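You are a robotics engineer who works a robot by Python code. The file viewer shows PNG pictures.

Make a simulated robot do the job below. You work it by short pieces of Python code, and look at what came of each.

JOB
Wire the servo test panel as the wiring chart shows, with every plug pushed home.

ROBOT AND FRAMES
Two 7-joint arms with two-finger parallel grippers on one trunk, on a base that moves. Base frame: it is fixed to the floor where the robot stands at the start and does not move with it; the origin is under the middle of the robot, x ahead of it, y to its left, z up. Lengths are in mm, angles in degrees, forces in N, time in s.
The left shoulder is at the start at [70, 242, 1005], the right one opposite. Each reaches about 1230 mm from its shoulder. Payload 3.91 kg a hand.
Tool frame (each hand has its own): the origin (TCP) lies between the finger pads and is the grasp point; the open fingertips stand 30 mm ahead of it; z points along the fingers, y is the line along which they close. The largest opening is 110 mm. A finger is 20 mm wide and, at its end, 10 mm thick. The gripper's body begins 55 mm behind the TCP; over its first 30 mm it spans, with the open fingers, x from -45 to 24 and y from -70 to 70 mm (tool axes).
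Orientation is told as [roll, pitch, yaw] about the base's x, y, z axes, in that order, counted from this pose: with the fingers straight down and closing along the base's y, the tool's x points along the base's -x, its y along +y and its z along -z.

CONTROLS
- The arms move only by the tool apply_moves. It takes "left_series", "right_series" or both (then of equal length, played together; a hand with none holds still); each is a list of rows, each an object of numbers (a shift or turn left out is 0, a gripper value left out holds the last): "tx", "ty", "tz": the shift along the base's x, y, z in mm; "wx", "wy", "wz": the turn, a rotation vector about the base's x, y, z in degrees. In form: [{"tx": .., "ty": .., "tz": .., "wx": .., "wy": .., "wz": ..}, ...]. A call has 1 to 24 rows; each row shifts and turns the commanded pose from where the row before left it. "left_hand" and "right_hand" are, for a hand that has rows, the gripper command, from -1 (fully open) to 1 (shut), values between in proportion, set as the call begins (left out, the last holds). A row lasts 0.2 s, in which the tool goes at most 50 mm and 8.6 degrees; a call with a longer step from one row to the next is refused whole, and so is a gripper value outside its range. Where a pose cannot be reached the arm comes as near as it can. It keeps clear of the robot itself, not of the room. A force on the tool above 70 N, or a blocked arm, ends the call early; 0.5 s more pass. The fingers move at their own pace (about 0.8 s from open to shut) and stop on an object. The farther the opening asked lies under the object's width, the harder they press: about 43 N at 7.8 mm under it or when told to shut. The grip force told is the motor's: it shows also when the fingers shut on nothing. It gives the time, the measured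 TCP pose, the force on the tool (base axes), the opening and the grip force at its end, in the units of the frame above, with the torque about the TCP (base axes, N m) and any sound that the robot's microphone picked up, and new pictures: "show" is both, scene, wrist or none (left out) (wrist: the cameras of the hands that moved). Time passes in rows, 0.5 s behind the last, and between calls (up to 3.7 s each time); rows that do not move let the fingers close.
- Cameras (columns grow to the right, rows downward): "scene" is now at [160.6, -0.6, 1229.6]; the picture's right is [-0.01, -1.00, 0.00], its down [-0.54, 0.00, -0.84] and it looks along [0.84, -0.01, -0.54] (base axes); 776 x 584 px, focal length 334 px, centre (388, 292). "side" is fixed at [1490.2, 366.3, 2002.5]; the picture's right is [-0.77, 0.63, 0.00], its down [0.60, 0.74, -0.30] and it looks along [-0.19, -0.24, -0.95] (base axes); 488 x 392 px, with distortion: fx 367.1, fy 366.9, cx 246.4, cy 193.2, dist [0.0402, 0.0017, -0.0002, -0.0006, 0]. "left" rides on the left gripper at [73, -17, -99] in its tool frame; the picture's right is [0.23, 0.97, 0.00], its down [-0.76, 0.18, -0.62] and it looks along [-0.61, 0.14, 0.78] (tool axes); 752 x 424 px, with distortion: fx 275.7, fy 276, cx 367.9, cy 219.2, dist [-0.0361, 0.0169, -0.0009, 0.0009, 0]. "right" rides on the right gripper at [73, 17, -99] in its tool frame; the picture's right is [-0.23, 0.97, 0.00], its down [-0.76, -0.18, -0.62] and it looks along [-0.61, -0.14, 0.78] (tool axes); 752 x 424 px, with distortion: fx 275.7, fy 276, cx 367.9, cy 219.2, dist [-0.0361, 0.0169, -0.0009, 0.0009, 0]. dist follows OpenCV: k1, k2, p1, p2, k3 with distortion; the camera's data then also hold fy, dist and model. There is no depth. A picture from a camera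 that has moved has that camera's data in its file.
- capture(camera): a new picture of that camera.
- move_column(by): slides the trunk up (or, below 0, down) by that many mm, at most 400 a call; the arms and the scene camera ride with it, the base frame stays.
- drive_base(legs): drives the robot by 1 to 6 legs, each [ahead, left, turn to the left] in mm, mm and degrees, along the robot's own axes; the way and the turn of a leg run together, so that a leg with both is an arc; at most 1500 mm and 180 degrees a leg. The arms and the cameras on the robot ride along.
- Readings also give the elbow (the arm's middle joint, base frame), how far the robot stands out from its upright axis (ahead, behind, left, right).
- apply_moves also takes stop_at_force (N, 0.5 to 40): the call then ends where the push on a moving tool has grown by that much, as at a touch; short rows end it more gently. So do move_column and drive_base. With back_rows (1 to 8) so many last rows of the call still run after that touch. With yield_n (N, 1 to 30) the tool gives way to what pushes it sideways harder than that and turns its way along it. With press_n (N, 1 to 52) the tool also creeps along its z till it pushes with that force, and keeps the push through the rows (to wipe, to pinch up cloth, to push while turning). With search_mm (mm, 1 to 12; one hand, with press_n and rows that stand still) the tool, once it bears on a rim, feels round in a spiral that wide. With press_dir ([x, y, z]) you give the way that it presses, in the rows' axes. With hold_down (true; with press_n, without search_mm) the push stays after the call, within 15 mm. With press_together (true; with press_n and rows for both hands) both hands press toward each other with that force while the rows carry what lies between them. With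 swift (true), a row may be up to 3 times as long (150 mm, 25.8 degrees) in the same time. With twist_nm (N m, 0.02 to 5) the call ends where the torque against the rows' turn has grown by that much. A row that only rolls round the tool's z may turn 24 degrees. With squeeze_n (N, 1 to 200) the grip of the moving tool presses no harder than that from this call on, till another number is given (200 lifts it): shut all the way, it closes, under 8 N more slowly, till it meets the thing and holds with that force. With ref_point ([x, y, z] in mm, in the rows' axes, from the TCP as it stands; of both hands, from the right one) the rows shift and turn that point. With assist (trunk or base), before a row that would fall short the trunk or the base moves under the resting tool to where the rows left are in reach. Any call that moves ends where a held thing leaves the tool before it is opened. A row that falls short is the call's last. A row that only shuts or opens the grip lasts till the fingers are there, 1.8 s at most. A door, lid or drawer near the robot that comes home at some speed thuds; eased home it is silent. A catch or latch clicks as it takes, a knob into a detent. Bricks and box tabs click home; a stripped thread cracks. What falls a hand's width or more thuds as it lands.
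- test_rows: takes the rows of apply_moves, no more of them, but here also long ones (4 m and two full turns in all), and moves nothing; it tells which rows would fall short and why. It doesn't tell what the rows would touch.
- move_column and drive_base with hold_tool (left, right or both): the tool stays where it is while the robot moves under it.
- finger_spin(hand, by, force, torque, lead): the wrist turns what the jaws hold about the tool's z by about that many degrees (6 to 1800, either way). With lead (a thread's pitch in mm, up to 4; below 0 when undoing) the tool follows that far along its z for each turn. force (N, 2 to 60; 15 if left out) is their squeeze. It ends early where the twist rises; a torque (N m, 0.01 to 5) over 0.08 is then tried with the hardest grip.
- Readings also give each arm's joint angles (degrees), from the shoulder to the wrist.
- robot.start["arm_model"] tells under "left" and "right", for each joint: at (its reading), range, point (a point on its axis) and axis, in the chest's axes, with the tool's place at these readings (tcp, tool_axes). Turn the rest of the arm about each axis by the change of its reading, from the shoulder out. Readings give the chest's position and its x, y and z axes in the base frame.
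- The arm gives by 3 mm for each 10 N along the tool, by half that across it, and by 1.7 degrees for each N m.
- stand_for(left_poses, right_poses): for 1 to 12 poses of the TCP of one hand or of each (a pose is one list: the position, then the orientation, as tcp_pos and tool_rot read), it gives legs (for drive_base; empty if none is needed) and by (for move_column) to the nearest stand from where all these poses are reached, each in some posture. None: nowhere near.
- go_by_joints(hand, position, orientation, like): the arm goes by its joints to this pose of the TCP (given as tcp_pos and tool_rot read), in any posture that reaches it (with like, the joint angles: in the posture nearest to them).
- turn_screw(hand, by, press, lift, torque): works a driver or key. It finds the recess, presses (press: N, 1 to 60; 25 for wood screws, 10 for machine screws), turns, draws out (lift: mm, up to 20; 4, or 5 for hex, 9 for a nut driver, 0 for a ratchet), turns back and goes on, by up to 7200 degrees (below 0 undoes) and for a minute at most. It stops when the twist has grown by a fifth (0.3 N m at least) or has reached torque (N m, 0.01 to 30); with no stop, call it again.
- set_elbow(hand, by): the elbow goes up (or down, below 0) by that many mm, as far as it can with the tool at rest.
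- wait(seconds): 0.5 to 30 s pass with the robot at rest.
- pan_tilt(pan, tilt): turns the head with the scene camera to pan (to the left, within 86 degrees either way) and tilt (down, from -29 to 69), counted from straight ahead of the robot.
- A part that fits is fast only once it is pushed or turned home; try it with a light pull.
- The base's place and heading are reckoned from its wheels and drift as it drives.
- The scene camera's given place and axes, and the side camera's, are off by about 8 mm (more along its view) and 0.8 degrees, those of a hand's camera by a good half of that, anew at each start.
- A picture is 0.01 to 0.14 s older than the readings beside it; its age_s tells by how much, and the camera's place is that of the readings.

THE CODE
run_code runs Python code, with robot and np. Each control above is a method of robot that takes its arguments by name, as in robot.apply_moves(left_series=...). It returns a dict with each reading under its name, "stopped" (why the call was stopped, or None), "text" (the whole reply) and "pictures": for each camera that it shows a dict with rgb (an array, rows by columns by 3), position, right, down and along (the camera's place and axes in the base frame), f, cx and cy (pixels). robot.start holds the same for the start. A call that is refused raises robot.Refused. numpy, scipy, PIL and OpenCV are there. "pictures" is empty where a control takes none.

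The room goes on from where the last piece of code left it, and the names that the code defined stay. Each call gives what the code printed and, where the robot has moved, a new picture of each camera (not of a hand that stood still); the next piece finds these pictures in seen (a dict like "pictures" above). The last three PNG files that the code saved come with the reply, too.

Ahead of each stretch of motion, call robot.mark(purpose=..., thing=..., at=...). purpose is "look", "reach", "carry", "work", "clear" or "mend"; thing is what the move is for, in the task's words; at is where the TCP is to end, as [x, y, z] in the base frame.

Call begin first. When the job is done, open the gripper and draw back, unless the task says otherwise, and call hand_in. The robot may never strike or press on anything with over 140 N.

Request:
begin()

```text
The code runs in /workdir/runs/start0.
t: 0.0
left_tcp_pos: [787.8, 292.0, 1009.2]
left_tool_rot: [-0.1, 0.0, 0.0]
left_ft_force: [-1.1, -0.2, 0.9]
left_ft_torque: [-0.04, 0.0, -0.01]
left_width: 110.3
left_finger_force: 0.1
left_joint angles: [85.4, 47.1, -61.1, 98.4, -89.9, 115.4, -129.5]
left_elbow: [462.0, 616.9, 992.6]
right_tcp_pos: [701.9, -238.3, 1039.7]
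right_tool_rot: [0.1, 0.2, 0.0]
right_ft_force: [-0.2, 1.0, 0.2]
right_ft_torque: [0.02, -0.02, -0.02]
right_width: 110.1
right_finger_force: 0.0
right_joint angles: [89.3, 48.1, -62.5, 109.6, -81.2, 115.3, -116.7]
right_elbow: [456.7, -622.3, 1019.0]
trunk travel left (down, up): [-450.0, 490.0]
robot x, y, heading: [-3.7, -2.4, 0.1]
stands out: [855.0, 270.0, 714.0, 718.0]
chest position: [8.5, 0.3, 1004.2]
chest axes: [[1.0, 0.0, -0.0099], [0.0, 1.0, -0.0001], [0.0099, 0.0001, 1.0]]
head pan, tilt: [-0.4, 32.0]
at 0 s; pictures: scene, right, left, side
```

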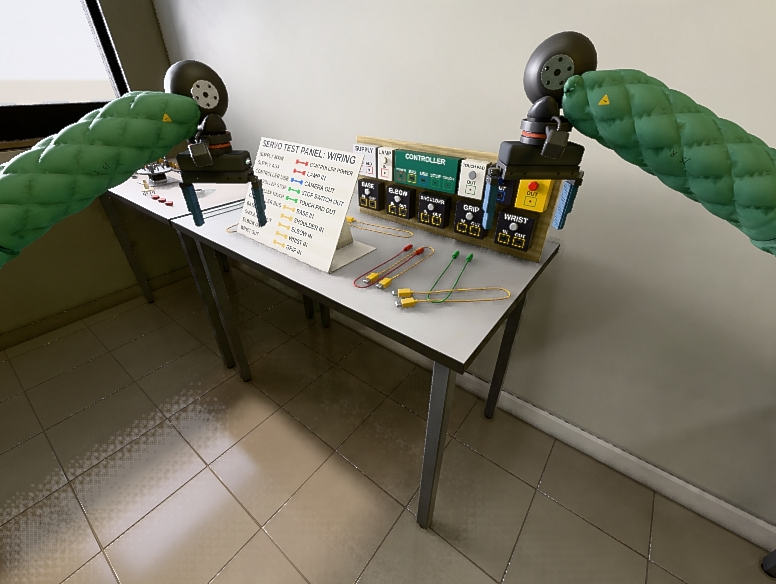

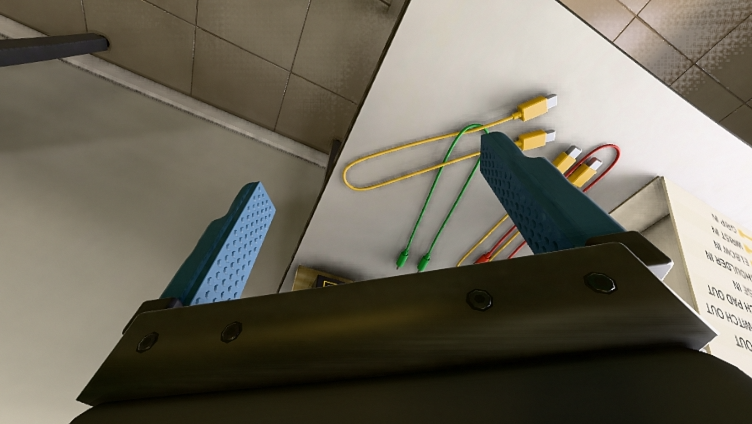

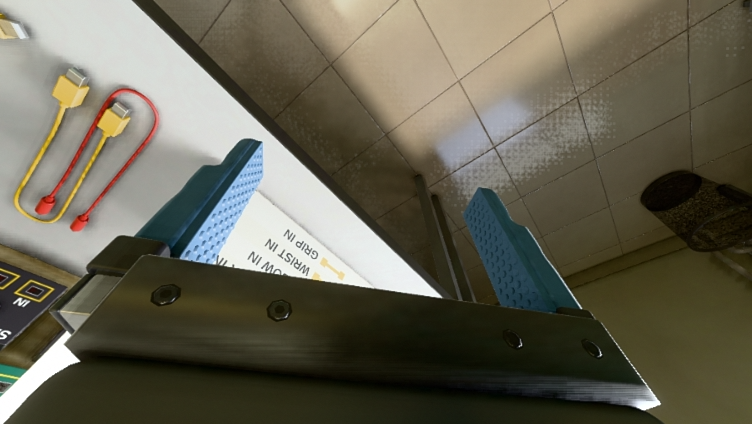

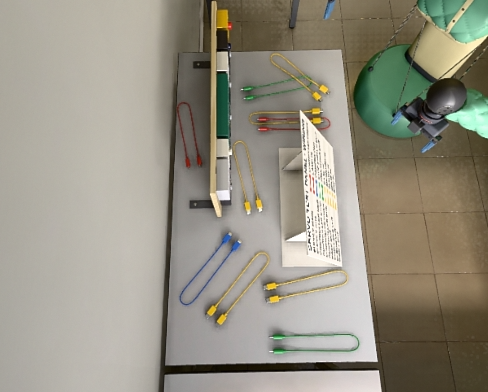

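```python
import numpy as np, cv2
from PIL import Image
print(robot.start.keys())
for k,v in robot.start['pictures'].items():
    print(k,{a:(b if a!='rgb' else b.shape) for a,b in v.items()})
print(robot.start['arm_model'])
def crop(p,box,s,name):
    im=Image.fromarray(p['rgb'] if isinstance(p,dict) else p).crop(box)
    im=im.resize((int(im.width*s),int(im.height*s)),Image.LANCZOS); im.save(name)
P=robot.start['pictures']
crop(P['scene'],(220,120,400,290),6,'a.png')
crop(P['scene'],(340,120,580,320),5,'b.png')
crop(P['side'],(150,0,400,392),3.5,'c.png')
```

```text
dict_keys(['stopped', 'text', 't', 'left_tcp_pos', 'left_tool_rot', 'left_ft_force', 'left_ft_torque', 'left_width', 'left_finger_force', 'left_joint angles', 'left_elbow', 'right_tcp_pos', 'right_tool_rot', 'right_ft_force', 'right_ft_torque', 'right_width', 'right_finger_force', 'right_joint angles', 'right_elbow', 'trunk travel left (down, up)', 'robot x, y, heading', 'stands out', 'chest position', 'chest axes', 'head pan, tilt', 'pictures', 'arm_model'])
scene {'position': array([ 1.6060e+02, -6.0000e-01,  1.2296e+03]), 'right': array([-7.5e-03, -1.0e+00,  2.0e-04]), 'down': array([-0.5381,  0.0039, -0.8429]), 'along': array([ 0.8429, -0.0064, -0.5381]), 'f': 334.2, 'cx': 388.0, 'cy': 292.0, 'age_s': 0.036, 'rgb': (584, 776, 3)}
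right {'position': array([ 628. , -219.9, 1139.1]), 'right': array([ 0.2264,  0.974 , -0.0015]), 'down': array([ 0.7619, -0.1761,  0.6233]), 'along': array([ 0.6069, -0.1423, -0.7819]), 'f': 275.7, 'cx': 367.9, 'cy': 219.2, 'fy': 276.0, 'dist': array([-0.0361,  0.0169, -0.0009,  0.0009,  0.    ]), 'model': 'radial', 'age_s': 0.044, 'rgb': (424, 752, 3)}
left {'position': array([ 714.3,  274.5, 1108.1]), 'right': array([-2.281e-01,  9.736e-01,  2.000e-04]), 'down': array([0.7617, 0.1783, 0.6229]), 'along': array([ 0.6065,  0.1422, -0.7822]), 'f': 275.7, 'cx': 367.9, 'cy': 219.2, 'fy': 276.0, 'dist': array([-0.0361,  0.0169, -0.0009,  0.0009,  0.    ]), 'model': 'radial', 'age_s': 0.034, 'rgb': (424, 752, 3)}
side {'position': array([1490.2,  366.3, 2002.5]), 'right': array([-0.7746,  0.6324,  0.    ]), 'down': array([ 0.6024,  0.7378, -0.3047]), 'along': array([-0.1927, -0.236 , -0.9524]), 'f': 367.1, 'cx': 246.4, 'cy': 193.2, 'fy': 366.9, 'dist': array([ 0.0402,  0.0017, -0.0002, -0.0006,  0.    ]), 'model': 'radial', 'age_s': 0.04, 'rgb': (392, 488, 3)}
{'left': {'at': [85.4, 47.06, -61.12, 98.38, -89.91, 115.37, -129.54], 'range': [[-66.0, 170.0], [-23.0, 147.0], [-147.0, 147.0], [2.0, 144.0], [-164.0, 164.0], [-115.0, 115.0], [-172.0, 172.0]], 'point': [[60.0, 155.7, 1.4], [60.0, 242.4, 1.4], [170.3, 361.1, -6.4], [452.5, 616.1, -8.2], [571.7, 528.4, 62.5], [764.2, 291.8, 211.5], [765.3, 291.9, 156.6]], 'axis': [[0.0, -1.0, -0.0001], [0.0702, -0.0001, 0.9975], [-0.6796, -0.732, 0.0477], [0.2912, -0.3289, -0.8983], [-0.567, 0.6969, -0.439], [0.771, 0.6367, 0.015], [-0.019, -0.0005, 0.9998]], 'slides': [False, False, False, False, False, False, False], 'tcp': [767.8, 291.9, 21.6], 'tool_axes': [[-0.9998, 0.0, -0.019], [-0.0001, 1.0, 0.0005], [0.019, 0.0005, -0.9998]]},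 'right': {'at': [89.35, 48.08, -62.48, 109.64, -81.24, 115.3, -116.66], 'range': [[-66.0, 170.0], [-23.0, 147.0], [-147.0, 147.0], [2.0, 144.0], [-164.0, 164.0], [-115.0, 115.0], [-172.0, 172.0]], 'point': [[60.0, -156.0, 1.3], [60.0, -242.6, 1.3], [168.4, -363.4, 1.1], [445.8, -623.1, 17.8], [540.9, -512.6, 93.0], [675.9, -238.3, 240.6], [677.0, -238.4, 185.6]], 'axis': [[0.0, -1.0, -0.0001], [-0.0015, 0.0001, -1.0], [0.668, -0.7441, -0.0011], [-0.3426, -0.3088, 0.8873], [0.3976, 0.808, 0.4348], [-0.8934, 0.4488, -0.017], [0.0189, -0.0003, -0.9998]], 'slides': [False, False, False, False, False, False, False], 'tcp': [679.5, -238.4, 50.6], 'tool_axes': [[-0.9998, 0.0001, -0.0189], [0.0001, 1.0, -0.0003], [0.0189, -0.0003, -0.9998]]}}
at 0 s; pictures: a.png, b.png, c.png
```

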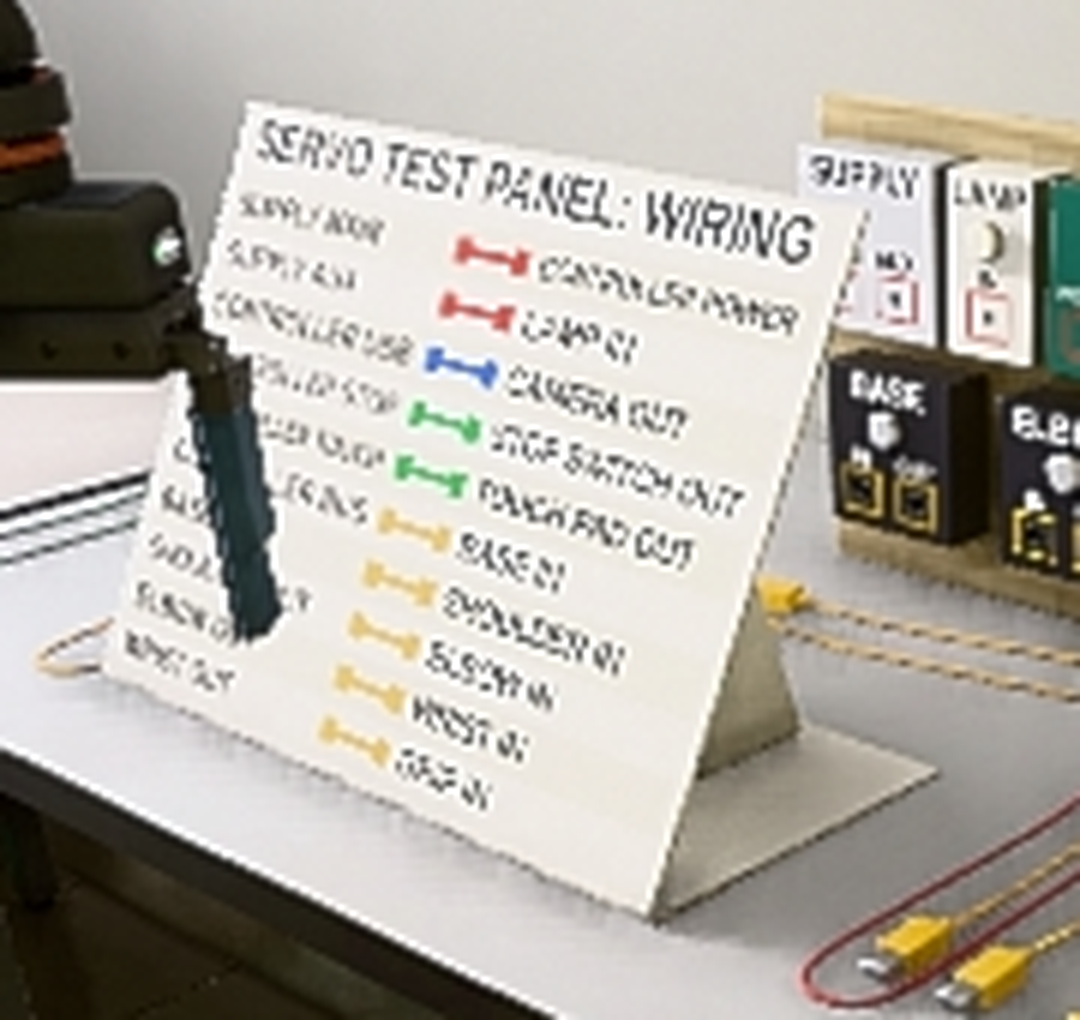

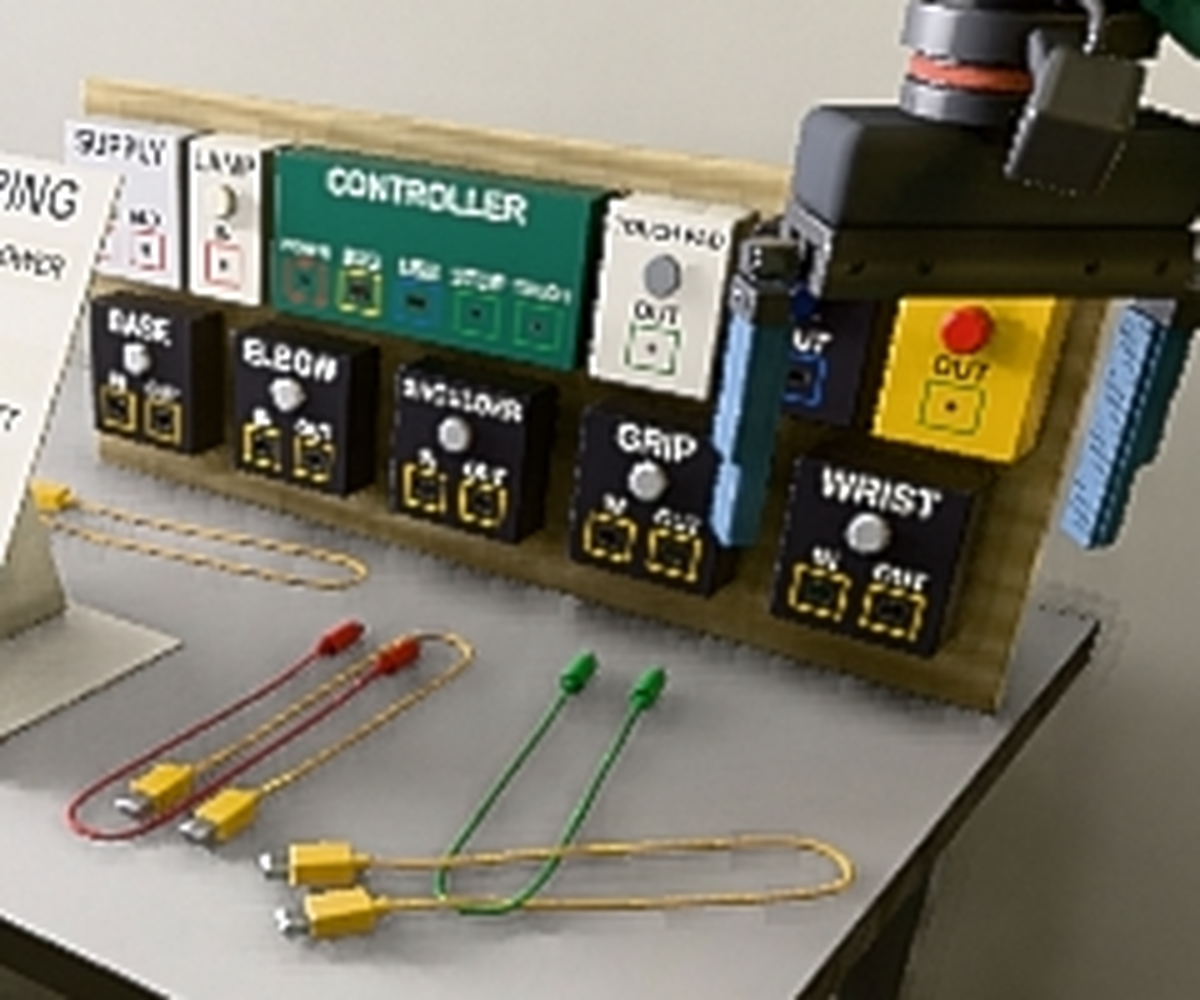

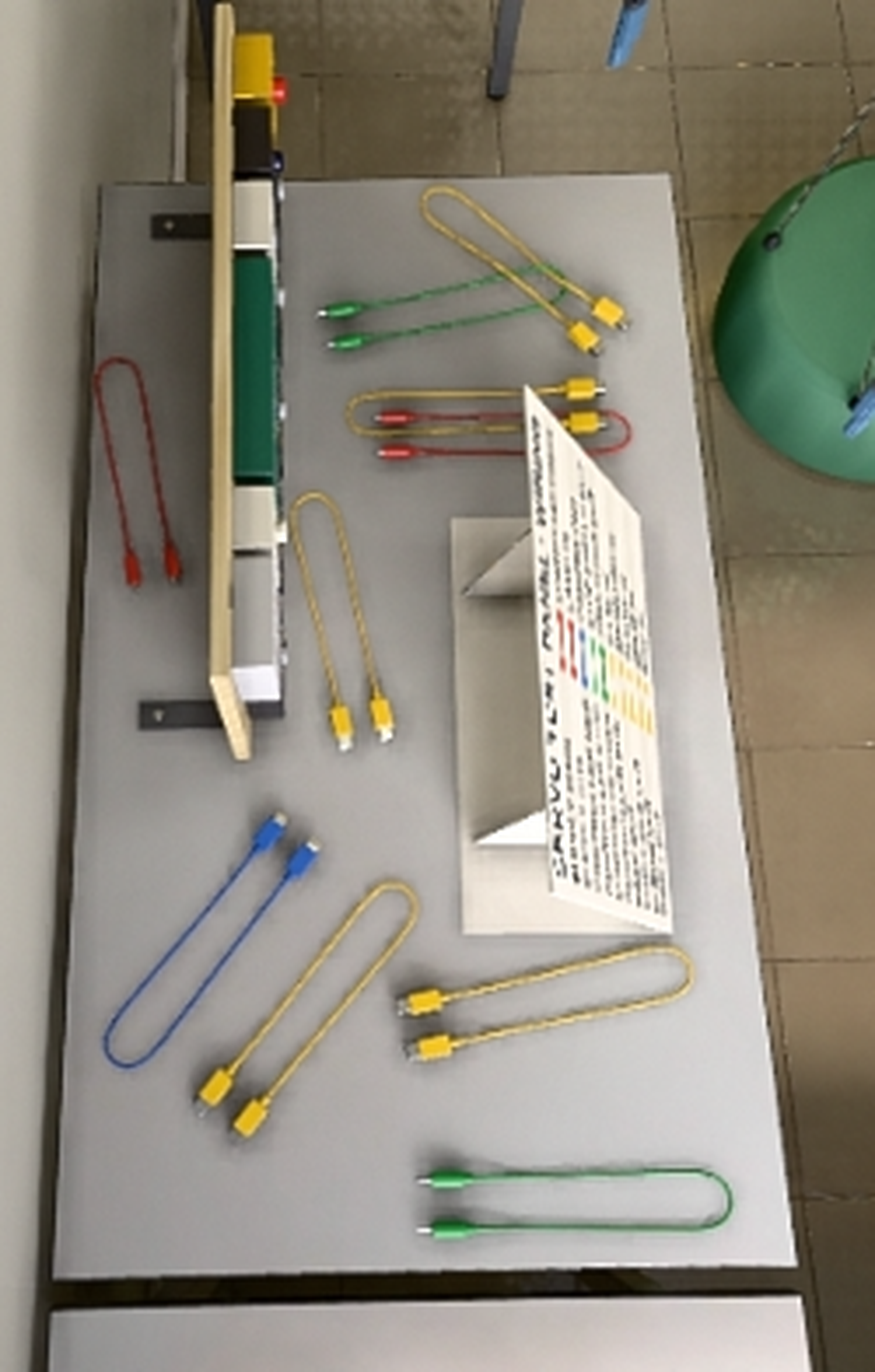

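```python
np.set_printoptions(precision=1,suppress=True,linewidth=150)
from scipy.spatial.transform import Rotation as Rot
def camR(p): 
    M=np.array([p['right'],p['down'],p['along']]).T
    U,_,V=np.linalg.svd(M); return U@V
def K(p): return np.array([[p['f'],0,p['cx']],[0,p.get('fy',p['f']),p['cy']],[0,0,1.]])
def D(p): return np.array(p.get('dist',np.zeros(5)),float)
def ray(p,uv):
    x=cv2.undistortPointsIter(np.array([[uv]],float),K(p),D(p),None,None,(3,50,1e-9))[0,0]
    d=camR(p)@np.array([x[0],x[1],1.]); return np.array(p['position'],float),d/np.linalg.norm(d)
def proj(p,X):
    X=np.atleast_2d(X).astype(float); Y=(X-p['position'])@camR(p)
    return cv2.projectPoints(Y,np.zeros(3),np.zeros(3),K(p),D(p))[0][:,0]
def onplane(p,uv,pt,n):
    o,d=ray(p,uv); return o+d*((np.array(pt)-o)@n)/(d@n)
def onz(p,uv,z): return onplane(p,uv,[0,0,z],np.array([0,0,1.]))
def tri(*obs):
    A=np.zeros((3,3));b=np.zeros(3);rs=[]
    for p,uv in obs:
        o,d=ray(p,uv);M=np.eye(3)-np.outer(d,d);A+=M;b+=M@o;rs.append((o,M))
    X=np.linalg.solve(A,b);return X,[round(float(np.linalg.norm(M@(X-o))),1) for o,M in rs]
S=P['scene'];SD=P['side']
def c_(x,y): return (150+x/3.5-.5,y/3.5-.5)
def b_(x,y): return (340+x/5-.5,120+y/5-.5)
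def a_(x,y): return (220+x/6-.5,120+y/6-.5)
pts={'tNR':((463,364),c_(668,174)),'tFR':(b_(1098,618),c_(100,184)),'tNL':((172,222),c_(796,1266)),
'chartTR':(a_(868,208),c_(526,384)),'chartTL':(a_(248,100),c_(552,893)),'chartBR':(a_(652,918),c_(640,516)),'chartBL':(a_(104,668),c_(672,932)),'chartbase':(a_(940,772),c_(452,518)),
'boardTL':(b_(85,78),c_(222,676)),'boardBL':(b_(100,462),c_(250,757)),'stop':(b_(965,330),c_(283,90)),
'g1':(b_(578,675),c_(345,343)),'g2':(b_(648,690),c_(342,311)),'r1':(b_(342,638),c_(396,453)),'r2':(b_(398,655),c_(394,417)),'y1':(b_(322,862),c_(583,336)),'y2':(b_(340,912),c_(608,312))}
for k,(a,b) in pts.items(): print(k,*tri((S,a),(SD,b)))
```

```text
tNR [ 594.5 -146.   802.6] [8.5, 8.5]
tFR [1093.4 -532.   810.8] [4.7, 4.7]
tNL [1273.8  727.2  808.6] [11.5, 11.5]
chartTR [1026.4   44.9 1076.7] [6.2, 6.2]
chartTL [1284.4  369.3 1080.7] [11.0, 11.0]
chartBR [905.1 138.4 815.4] [7.4, 7.4]
chartBL [1166.   461.3  820.9] [11.0, 11.0]
chartbase [1053.6   20.1  814. ] [7.4, 7.4]
boardTL [1369.7   87.  1074.8] [7.6, 7.6]
boardBL [1364.6   88.   815.7] [8.1, 8.1]
stop [ 967.7 -354.4 1016.4] [3.1, 3.1]
g1 [1011.4 -203.4  814.5] [7.7, 7.7]
g2 [ 989.6 -236.7  815.3] [6.1, 6.1]
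r1 [1052.5  -71.3  817.6] [6.3, 6.3]
r2 [1028.3 -102.7  818.6] [7.2, 7.2]
y1 [811.9 -49.9 816.7] [8.0, 8.0]
y2 [771.5 -55.4 816. ] [7.4, 7.4]
at 0 s; pictures: none, as the robot has not moved
```

```python
crop(P['left'],(0,0,200,250),5,'a.png')
crop(P['right'],(380,70,640,290),5,'b.png')
print(onz(P['left'],(660,200),300),onz(P['left'],(740,225),0), onz(S,(770,570),0))
crop(P['scene'],(150,40,300,240),5,'c.png')
```

```text
[1015.6 1427.9  300. ] [1168.  2392.7    0. ] [  544.4 -1138.1     0. ]
at 0 s; pictures: a.png, b.png, c.png
```

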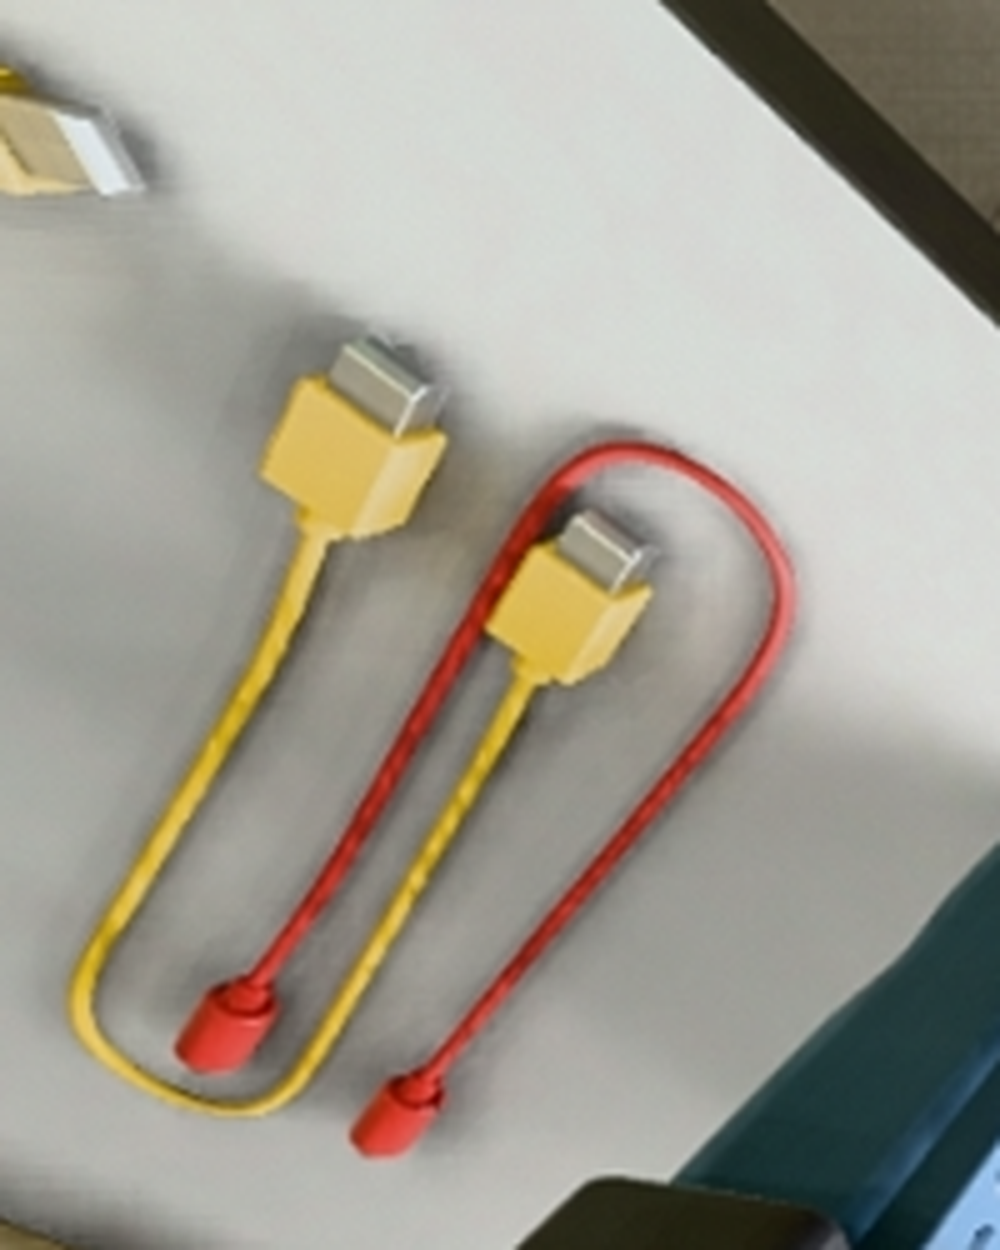

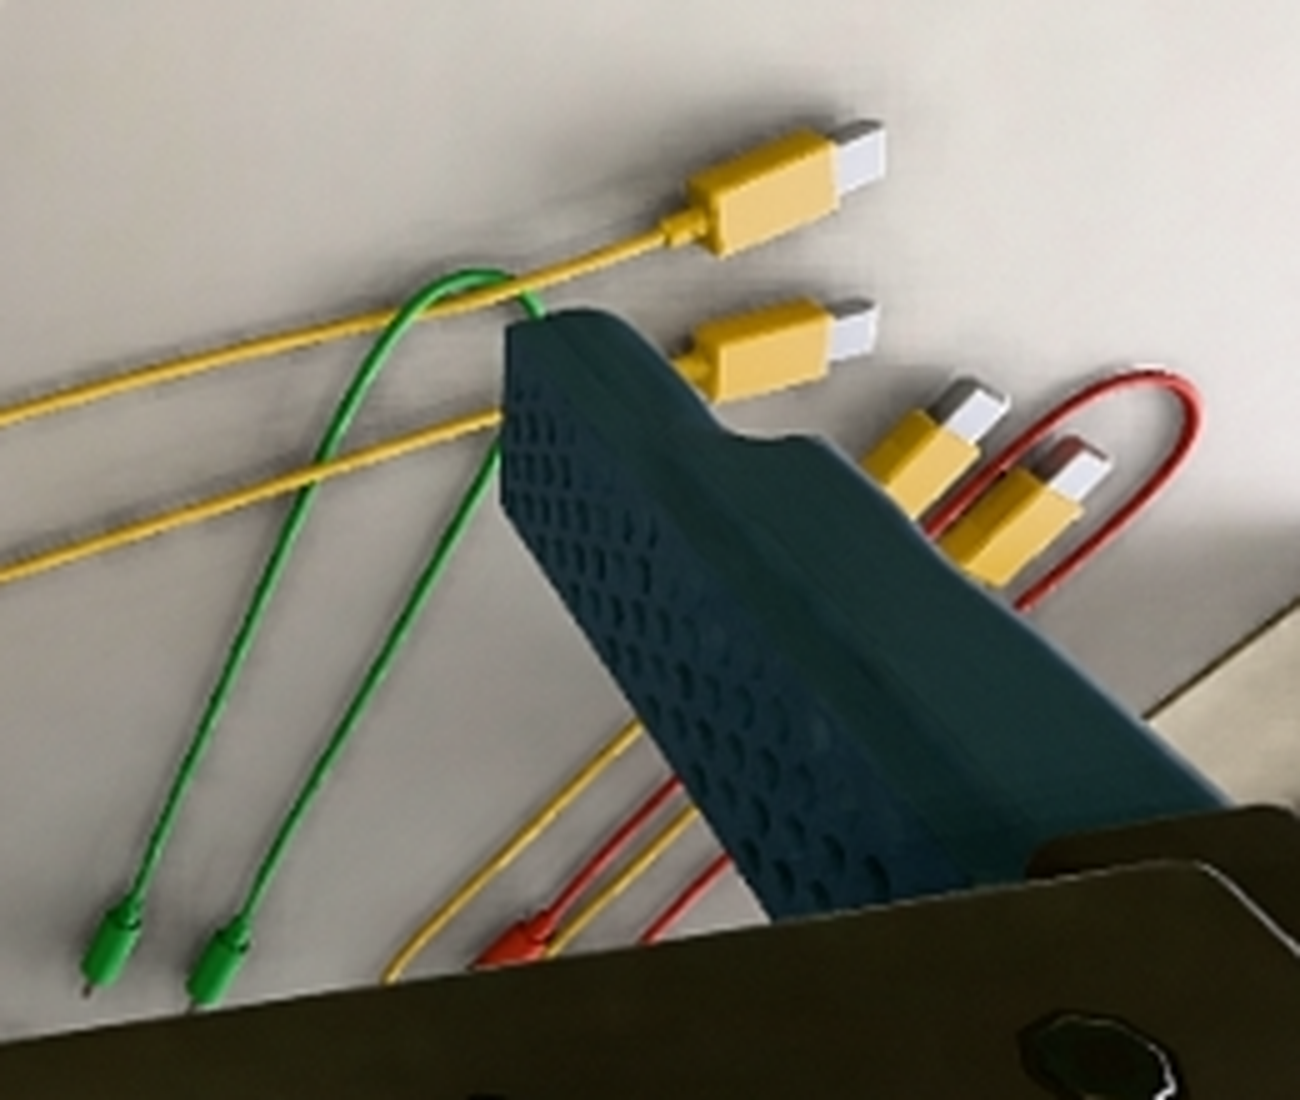

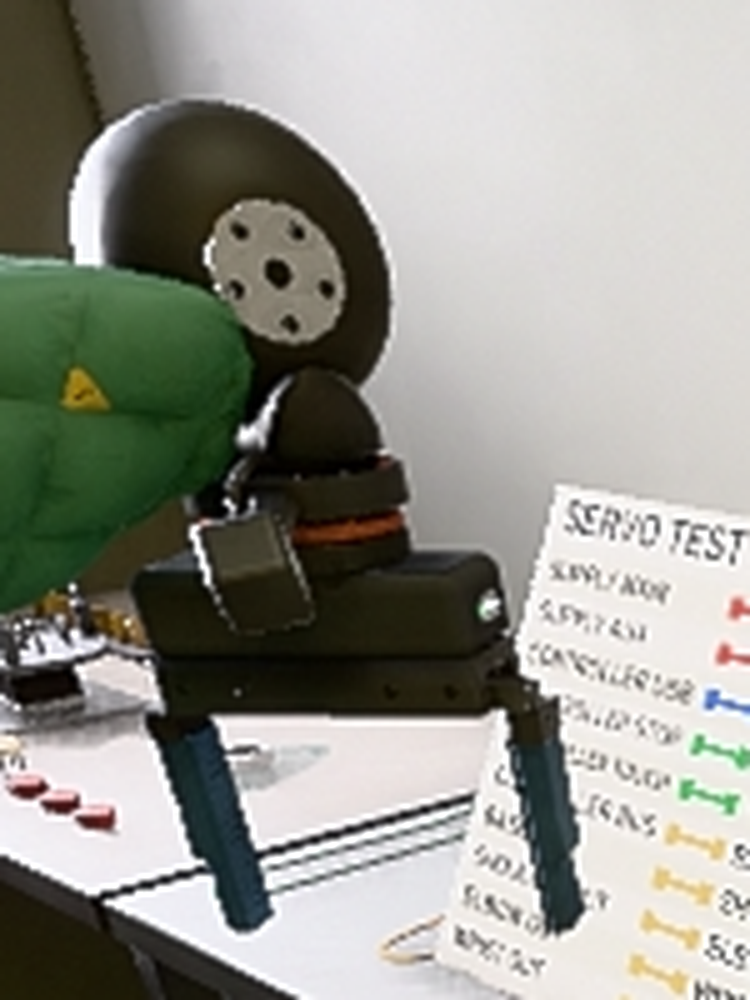

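```python
AM=robot.start['arm_model']
def fk(hand,q,cp,cR):
    m=AM[hand];R=np.eye(3);t=np.zeros(3);pts=[];axs=[]
    for i in range(7):
        p=R@np.array(m['point'][i])+t;a=R@np.array(m['axis'][i]);a/=np.linalg.norm(a)
        pts.append(p);axs.append(a)
        Ri=Rot.from_rotvec(a*np.radians(q[i]-m['at'][i])).as_matrix()
        R=Ri@R;t=Ri@(t-p)+p
    tcp=R@np.array(m['tcp'])+t;T=R@np.array(m['tool_axes']).T
    return cp+cR@tcp,cR@T,cp+np.array(pts)@cR.T,np.array(axs)@cR.T
st=robot.start
for h in('left','right'):
    print(fk(h,st[h+'_joint angles'],np.array(st['chest position']),np.array(st['chest axes']).T))
O=np.array([594.5,-146,0]);hd=np.radians(-37.9)
TR=Rot.from_euler('z',hd).as_matrix()
def toT(X): return (np.array(X)-O)@TR
def toB(X): return O+np.array(X)@TR.T
for k,(a,b) in pts.items(): print(k,toT(tri((S,a),(SD,b))[0]),toT(onz(SD,b,tri((S,a),(SD,b))[0][2])))
for k,uv in dict(R2a=(133,567),R2b=(173,562),R2u=(118,358),Y3a=(342,720),Y3b=(382,712),Y3u=(315,493),Ba=(269,835),Bb=(301,860),Bu=(118,1062),Y5a=(215,1086),Y5b=(251,1117),Y5u=(405,887),Y4a=(425,1002),Y4b=(434,1047),Y4u=(692,968),G2a=(452,1180),G2b=(452,1229),G2u=(731,1198),Y1u=(430,190),Y2u=(348,413),R1u=(630,432),G1u=(566,280),FL=(54,1278),gus1=(464,595),gus2=(476,843),baseL=(464,932)).items():
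    print(k,toT(onz(SD,c_(*uv),812)))
print(robot.test_rows(right_series=[{'tz':100}]))
```

```text
(array([ 776.3,  292.7, 1018.3]), array([[-1., -0.,  0.],
       [-0.,  1.,  0.],
       [-0.,  0., -1.]]), array([[  68.5,  156. , 1005. ],
       [  68.5,  242.7, 1005. ],
       [ 178.7,  361.5,  996.1],
       [ 460.7,  616.7,  991.5],
       [ 580.6,  529. , 1061.1],
       [ 774.6,  292.5, 1208.3],
       [ 775.1,  292.6, 1153.4]]), array([[-0. , -1. ,  0. ],
       [ 0.1, -0. ,  1. ],
       [-0.7, -0.7,  0.1],
       [ 0.3, -0.3, -0.9],
       [-0.6,  0.7, -0.4],
       [ 0.8,  0.6,  0. ],
       [-0. , -0. ,  1. ]]))
(array([ 688.7, -238.4, 1047.4]), array([[-1.,  0.,  0.],
       [ 0.,  1., -0.],
       [-0., -0., -1.]]), array([[  68.5, -155.7, 1004.9],
       [  68.5, -242.3, 1004.9],
       [ 176.9, -363.1, 1003.6],
       [ 454.4, -622.9, 1017.3],
       [ 550.4, -512.5, 1091.4],
       [ 687.3, -238.3, 1237.5],
       [ 687.8, -238.4, 1182.5]]), array([[-0. , -1. ,  0. ],
       [-0. , -0. , -1. ],
       [ 0.7, -0.7, -0. ],
       [-0.3, -0.3,  0.9],
       [ 0.4,  0.8,  0.4],
       [-0.9,  0.4, -0. ],
       [ 0. , -0. , -1. ]]))
tNR [  0.    0.  802.6] [  4.3  -8.4 802.6]
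tFR [630.8   1.9 810.8] [633.   -3.8 810.8]
tNL [  -0.3 1106.3  808.6] [  10.7 1101.4  808.6]
chartTR [ 223.5  415.9 1076.7] [ 227.3  410.7 1076.7]
chartTL [ 227.8  830.4 1080.7] [ 237.1  824.4 1080.7]
chartBR [ 70.4 415.3 815.4] [ 76.  410.4 815.4]
chartBL [ 78.  830.3 820.9] [ 87.8 825.  820.9]
chartbase [260.3 413.1 814. ] [265.3 407.2 814. ]
boardTL [ 468.6  660.  1074.8] [ 473.9  654.2 1074.8]
boardBL [463.9 657.7 815.7] [469.8 651.9 815.7]
stop [ 422.6   64.8 1016.4] [ 423.7   60.8 1016.4]
g1 [364.2 210.8 814.5] [368.4 203.3 814.5]
g2 [367.5 171.1 815.3] [370.7 165.  815.3]
r1 [315.5 340.3 817.6] [319.4 334.9 817.6]
r2 [315.7 300.6 818.6] [320.1 294.2 818.6]
y1 [112.5 209.4 816.7] [117.4 202.6 816.7]
y2 [ 84.  180.3 816. ] [ 88.5 173.9 816. ]
R2a [586.4 452.6 812. ]
R2b [546.6 448.  812. ]
R2u [607.7 214.7 812. ]
Y3a [381.5 616.3 812. ]
Y3b [342.7 609.2 812. ]
Y3u [403.2 375.3 812. ]
Ba [452.4 726.5 812. ]
Bb [422.8 750.7 812. ]
Bu [586.9 925.7 812. ]
Y5a [501.1 948.1 812. ]
Y5b [469.5 974.6 812. ]
Y5u [327.1 777.9 812. ]
Y4a [313.2 881.1 812. ]
Y4b [306.9 920.  812. ]
Y4u [ 70.9 856.3 812. ]
G2a [ 296.6 1029.4  812. ]
G2b [ 298.7 1067.8  812. ]
G2u [  59.4 1047.9  812. ]
Y1u [270.1  12.5 812. ]
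Y2u [367.3 284.7 812. ]
R1u [ 76.7 314.  812. ]
G1u [129.2 130.6 812. ]
FL [ 634.4 1096.6  812. ]
gus1 [257.3 490.1 812. ]
gus2 [259.3 738.5 812. ]
baseL [274.9 820.1 812. ]
{'stopped': None, 'text': 'every row is in reach', 'every row is in reach': '', 'pictures': {}}
at 0 s; pictures: scene, side
```

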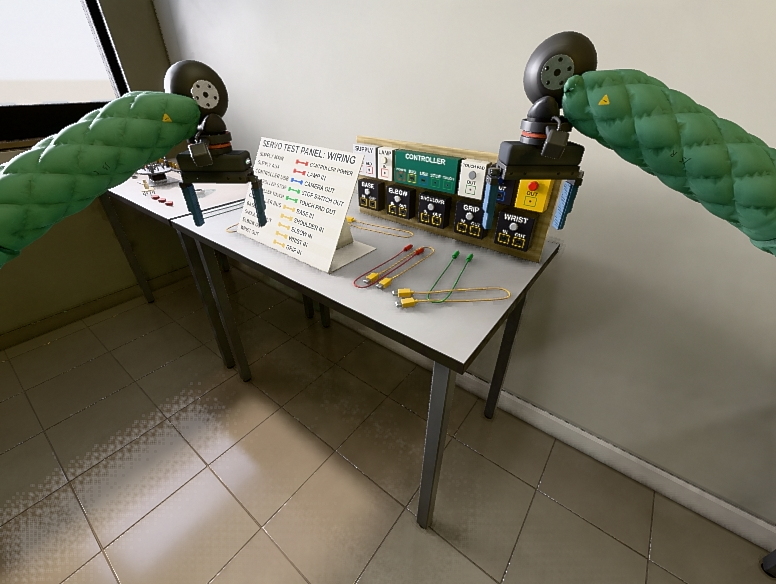

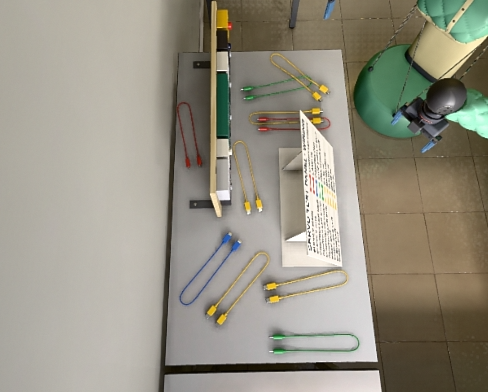

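```python
from scipy.optimize import least_squares
print(seen['scene']['position'], S['position'])
def toolR(psi,th,roll=0):
    p,t=np.radians([psi,th])
    z=np.array([np.sin(t)*np.cos(p),np.sin(t)*np.sin(p),-np.cos(t)]);y=np.array([-np.sin(p),np.cos(p),0])
    R=np.array([np.cross(y,z),y,z]).T
    return Rot.from_rotvec(np.radians(roll)*np.array([np.cos(p),np.sin(p),0])).as_matrix()@R
def ikstep(hand,q,pos,R,cp,cR,null=None,it=40):
    q=np.array(q,float);rg=np.array(AM[hand]['range'])
    for _ in range(it):
        t,T,p,a=fk(hand,q,cp,cR)
        e=np.r_[pos-t,300*Rot.from_matrix(R@T.T).as_rotvec()]
        J=np.vstack([np.cross(a,t-p).T,300*a.T])
        if null is not None:
            J=np.vstack([J,300*np.eye(7)[2]]);e=np.r_[e,300*np.radians(null-q[2])]
        if np.linalg.norm(e)<.3:break
        dq=np.degrees(J.T@np.linalg.solve(J@J.T+100*np.eye(len(e)),e));dq*=min(1,20/abs(dq).max());q+=dq
    q[6]=(q[6]+180)%360-180
    return q,np.linalg.norm(e),np.min(np.minimum(q-rg[:,0],rg[:,1]-q))
def segd(A,B,C,Dd,n=25):
    a=A+np.linspace(0,1,n)[:,None]*(B-A);d=Dd-C;s=np.clip((a-C)@d/(d@d),0,1)
    return np.linalg.norm(a-(C+s[:,None]*d),axis=1).min()
CH=(np.array([226,413,1078.]),np.array([230,828,1078.]))
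def study(hand,g,psi,th,cp,q3s=(-80,-60,-40,-20,0)):
    R=toolR(psi,th);pos=np.array(g)-27*R[:,2];out=[]
    q=np.array(AM[hand]['at'])
    for q3 in q3s:
        q,e,m=ikstep(hand,q,pos,R,cp,np.eye(3),q3)
        t,T,p,a=fk(hand,q,cp,np.eye(3))
        print('  ',hand,q.round(),'err %.0f marg %.0f'%(e,m),'elb',p[3].round(),'fore-chart %.0f'%min(segd(p[3],p[4],*CH),segd(p[4],p[5],*CH)))
for cz in(1300,1450):
    cp=np.array([-300,500,cz])
    print('cz',cz)
    for h,g,psi in[('left',(385,627,870),0),('left',(385,480,870),0),('right',(385,480,870),0),('right',(385,68,870),0),('right',(85,180,815),130),('left',(500,950,815),40)]:
        print(g,psi);study(h,g,psi,23,cp)
```

```text
[ 160.6   -0.6 1229.6] [ 160.6   -0.6 1229.6]
cz 1300
(385, 627, 870) 0
   left [  58.   44.  -80.  118. -138.   83. -106.] err 0 marg 26 elb [ 116. 1092. 1090.] fore-chart 8
   left [  41.   40.  -60.  118. -144.   92. -117.] err 0 marg 20 elb [  66. 1062.  988.] fore-chart 39
   left [  26.   29.  -40.  118. -155.  101. -133.] err 0 marg 9 elb [  3. 983. 881.] fore-chart 51
   left [  14.    9.  -20.  118. -174.  107. -157.] err 0 marg -10 elb [-72. 813. 791.] fore-chart 54
   left [   9.  -20.    0.  118. -200.  103.  170.] err 0 marg -36 elb [-120.  558.  806.] fore-chart 49
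(385, 480, 870) 0
   left [  57.   28.  -80.  112. -141.   91. -101.] err 0 marg 23 elb [ 182.  966. 1046.] fore-chart 37
   left [  40.   23.  -60.  112. -153.  100. -116.] err 0 marg 11 elb [109. 920. 927.] fore-chart 58
   left [  24.    9.  -40.  112. -171.  107. -137.] err 0 marg -7 elb [ 11. 807. 825.] fore-chart 58
   left [  11.  -14.  -20.  112. -197.  105. -167.] err 0 marg -33 elb [-101.  602.  797.] fore-chart 52
   left [   5.  -43.    0.  112. -220.   89.  165.] err 0 marg -56 elb [-162.  377.  909.] fore-chart 36
(385, 480, 870) 0
   right [  58.   33.  -80.  114. -140.   89. -102.] err 0 marg 24 elb [ 167.   -3. 1056.] fore-chart 61
   right [  41.   27.  -60.  114. -151.   98. -116.] err 0 marg 13 elb [101.  40. 940.] fore-chart 57
   right [  25.   15.  -40.  114. -167.  106. -136.] err 0 marg -3 elb [ 12. 144. 835.] fore-chart 58
   right [  12.   -8.  -20.  114. -191.  107. -165.] err 0 marg -27 elb [-90. 344. 788.] fore-chart 54
   right [   6.  -37.    0.  114. -215.   94.  166.] err 0 marg -51 elb [-150.  583.  877.] fore-chart 41
(385, 68, 870) 0
   right [  58.   72.  -80.  116. -126.   61. -128.] err 0 marg 28 elb [ -66. -246. 1201.] fore-chart 353
   right [  41.   70.  -60.  116. -128.   65. -132.] err 0 marg 28 elb [ -85. -241. 1154.] fore-chart 353
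   right [  25.   65.  -40.  116. -130.   72. -138.] err 0 marg 28 elb [-106. -224. 1090.] fore-chart 353
   right [  13.   54.  -20.  116. -136.   82. -148.] err 0 marg 24 elb [-131. -173.  991.] fore-chart 353
   right [   7.   32.    0.  116. -149.   97. -167.] err 0 marg 5 elb [-140.  -29.  852.] fore-chart 353
(85, 180, 815) 130
   right [ 43.  78. -80. 132. -97.  65.  99.] err 0 marg 12 elb [-132. -264. 1198.] fore-chart 316
   right [ 25.  76. -60. 132. -99.  70.  98.] err 0 marg 12 elb [-155. -261. 1166.] fore-chart 316
   right [   8.   72.  -40.  132. -101.   76.   97.] err 0 marg 12 elb [-185. -251. 1122.] fore-chart 316
   right [  -7.   63.  -20.  132. -105.   88.   95.] err 0 marg 12 elb [-235. -217. 1038.] fore-chart 316
   right [ -14.   37.    0.  132. -117.  114.   84.] err 0 marg 1 elb [-305.  -66.  871.] fore-chart 316
(500, 950, 815) 40
   left [  59.   57.  -80.   96. -132.   73.  -94.] err 0 marg 32 elb [  42. 1178. 1144.] fore-chart 186
   left [  45.   54.  -60.   96. -138.   80. -100.] err 0 marg 26 elb [  16. 1163. 1076.] fore-chart 184
   left [  32.   48.  -40.   96. -146.   87. -109.] err 0 marg 18 elb [  -9. 1126.  996.] fore-chart 180
   left [  23.   35.  -20.   96. -159.   94. -123.] err 0 marg 5 elb [ -30. 1046.  905.] fore-chart 173
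   left [  19.   17.    0.   96. -177.   98. -143.] err 0 marg -13 elb [-29. 901. 828.] fore-chart 164
cz 1450
(385, 627, 870) 0
   left [  46.   41.  -80.  108. -148.   74. -108.] err 0 marg 16 elb [  81. 1068. 1160.] fore-chart 16
   left [  31.   36.  -60.  108. -155.   80. -121.] err 0 marg 9 elb [  13. 1037. 1073.] fore-chart 15
   left [  17.   26.  -40.  108. -164.   86. -137.] err 0 marg 0 elb [-64. 960. 987.] fore-chart 30
   left [   6.    8.  -20.  108. -178.   90. -158.] err 0 marg -14 elb [-142.  809.  922.] fore-chart 36
   left [   2.  -16.    0.  108. -195.   87.  175.] err 0 marg -31 elb [-180.  594.  933.] fore-chart 33
(385, 480, 870) 0
   left [  46.   26.  -80.  102. -152.   82. -105.] err 0 marg 12 elb [ 129.  949. 1112.] fore-chart 2
   left [  30.   21.  -60.  102. -163.   88. -120.] err 0 marg 1 elb [  42.  906. 1018.] fore-chart 31
   left [  16.    9.  -40.  102. -177.   91. -139.] err 0 marg -13 elb [-59. 806. 945.] fore-chart 38
   left [   5.  -10.  -20.  102. -195.   89. -163.] err 0 marg -31 elb [-154.  635.  927.] fore-chart 35
   left [   1.  -34.    0.  102. -212.   78.  173.] err 0 marg -48 elb [-194.  442. 1003.] fore-chart 23
(385, 480, 870) 0
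   right [  46.   30.  -80.  104. -151.   80. -105.] err 0 marg 13 elb [ 118.   17. 1123.] fore-chart 50
   right [  31.   25.  -60.  104. -161.   86. -120.] err 0 marg 3 elb [  36.   57. 1030.] fore-chart 39
   right [  16.   14.  -40.  104. -174.   91. -138.] err 0 marg -10 elb [-59. 152. 951.] fore-chart 37
   right [   5.   -5.  -20.  104. -191.   90. -162.] err 0 marg -27 elb [-150.  320.  920.] fore-chart 36
   right [   1.  -29.    0.  104. -208.   81.  173.] err 0 marg -44 elb [-191.  523.  981.] fore-chart 26
(385, 68, 870) 0
   right [  46.   66.  -80.  106. -136.   52. -126.] err 0 marg 28 elb [ -50. -221. 1281.] fore-chart 353
   right [  31.   63.  -60.  106. -137.   57. -133.] err 0 marg 27 elb [ -83. -212. 1229.] fore-chart 353
   right [  17.   57.  -40.  106. -140.   63. -141.] err 0 marg 24 elb [-121. -186. 1162.] fore-chart 353
   right [   6.   46.  -20.  106. -145.   72. -154.] err 0 marg 18 elb [-164. -120. 1070.] fore-chart 353
   right [   1.   25.   -0.  106. -156.   83. -173.] err 0 marg -1 elb [-187.   25.  964.] fore-chart 352
(85, 180, 815) 130
   right [  32.   69.  -80.  119. -105.   58.   95.] err 0 marg 25 elb [-114. -236. 1266.] fore-chart 316
   right [  15.   67.  -60.  119. -108.   65.   93.] err 0 marg 25 elb [-157. -229. 1226.] fore-chart 316
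   right [  -0.   61.  -40.  119. -112.   74.   89.] err 0 marg 25 elb [-210. -206. 1172.] fore-chart 316
   right [ -13.   49.  -20.  119. -118.   88.   83.] err 0 marg 25 elb [-283. -143. 1088.] fore-chart 316
   right [ -18.   25.   -0.  119. -134.  109.   67.] err 0 marg 6 elb [-352.   27.  973.] fore-chart 316
(500, 950, 815) 40
   left [  50.   51.  -80.   85. -139.   64.  -93.] err 0 marg 25 elb [  49. 1139. 1221.] fore-chart 177
   left [  37.   48.  -60.   85. -145.   70. -101.] err 0 marg 19 elb [  12. 1122. 1157.] fore-chart 168
   left [  26.   41.  -40.   85. -154.   75. -111.] err 0 marg 10 elb [ -25. 1080. 1087.] fore-chart 156
   left [  18.   30.  -20.   85. -165.   80. -125.] err 0 marg -1 elb [ -54. 1001. 1013.] fore-chart 139
   left [  15.   14.   -0.   85. -180.   83. -142.] err 0 marg -16 elb [-62. 875. 957.] fore-chart 119
at 0 s; pictures: none, as the robot has not moved
```

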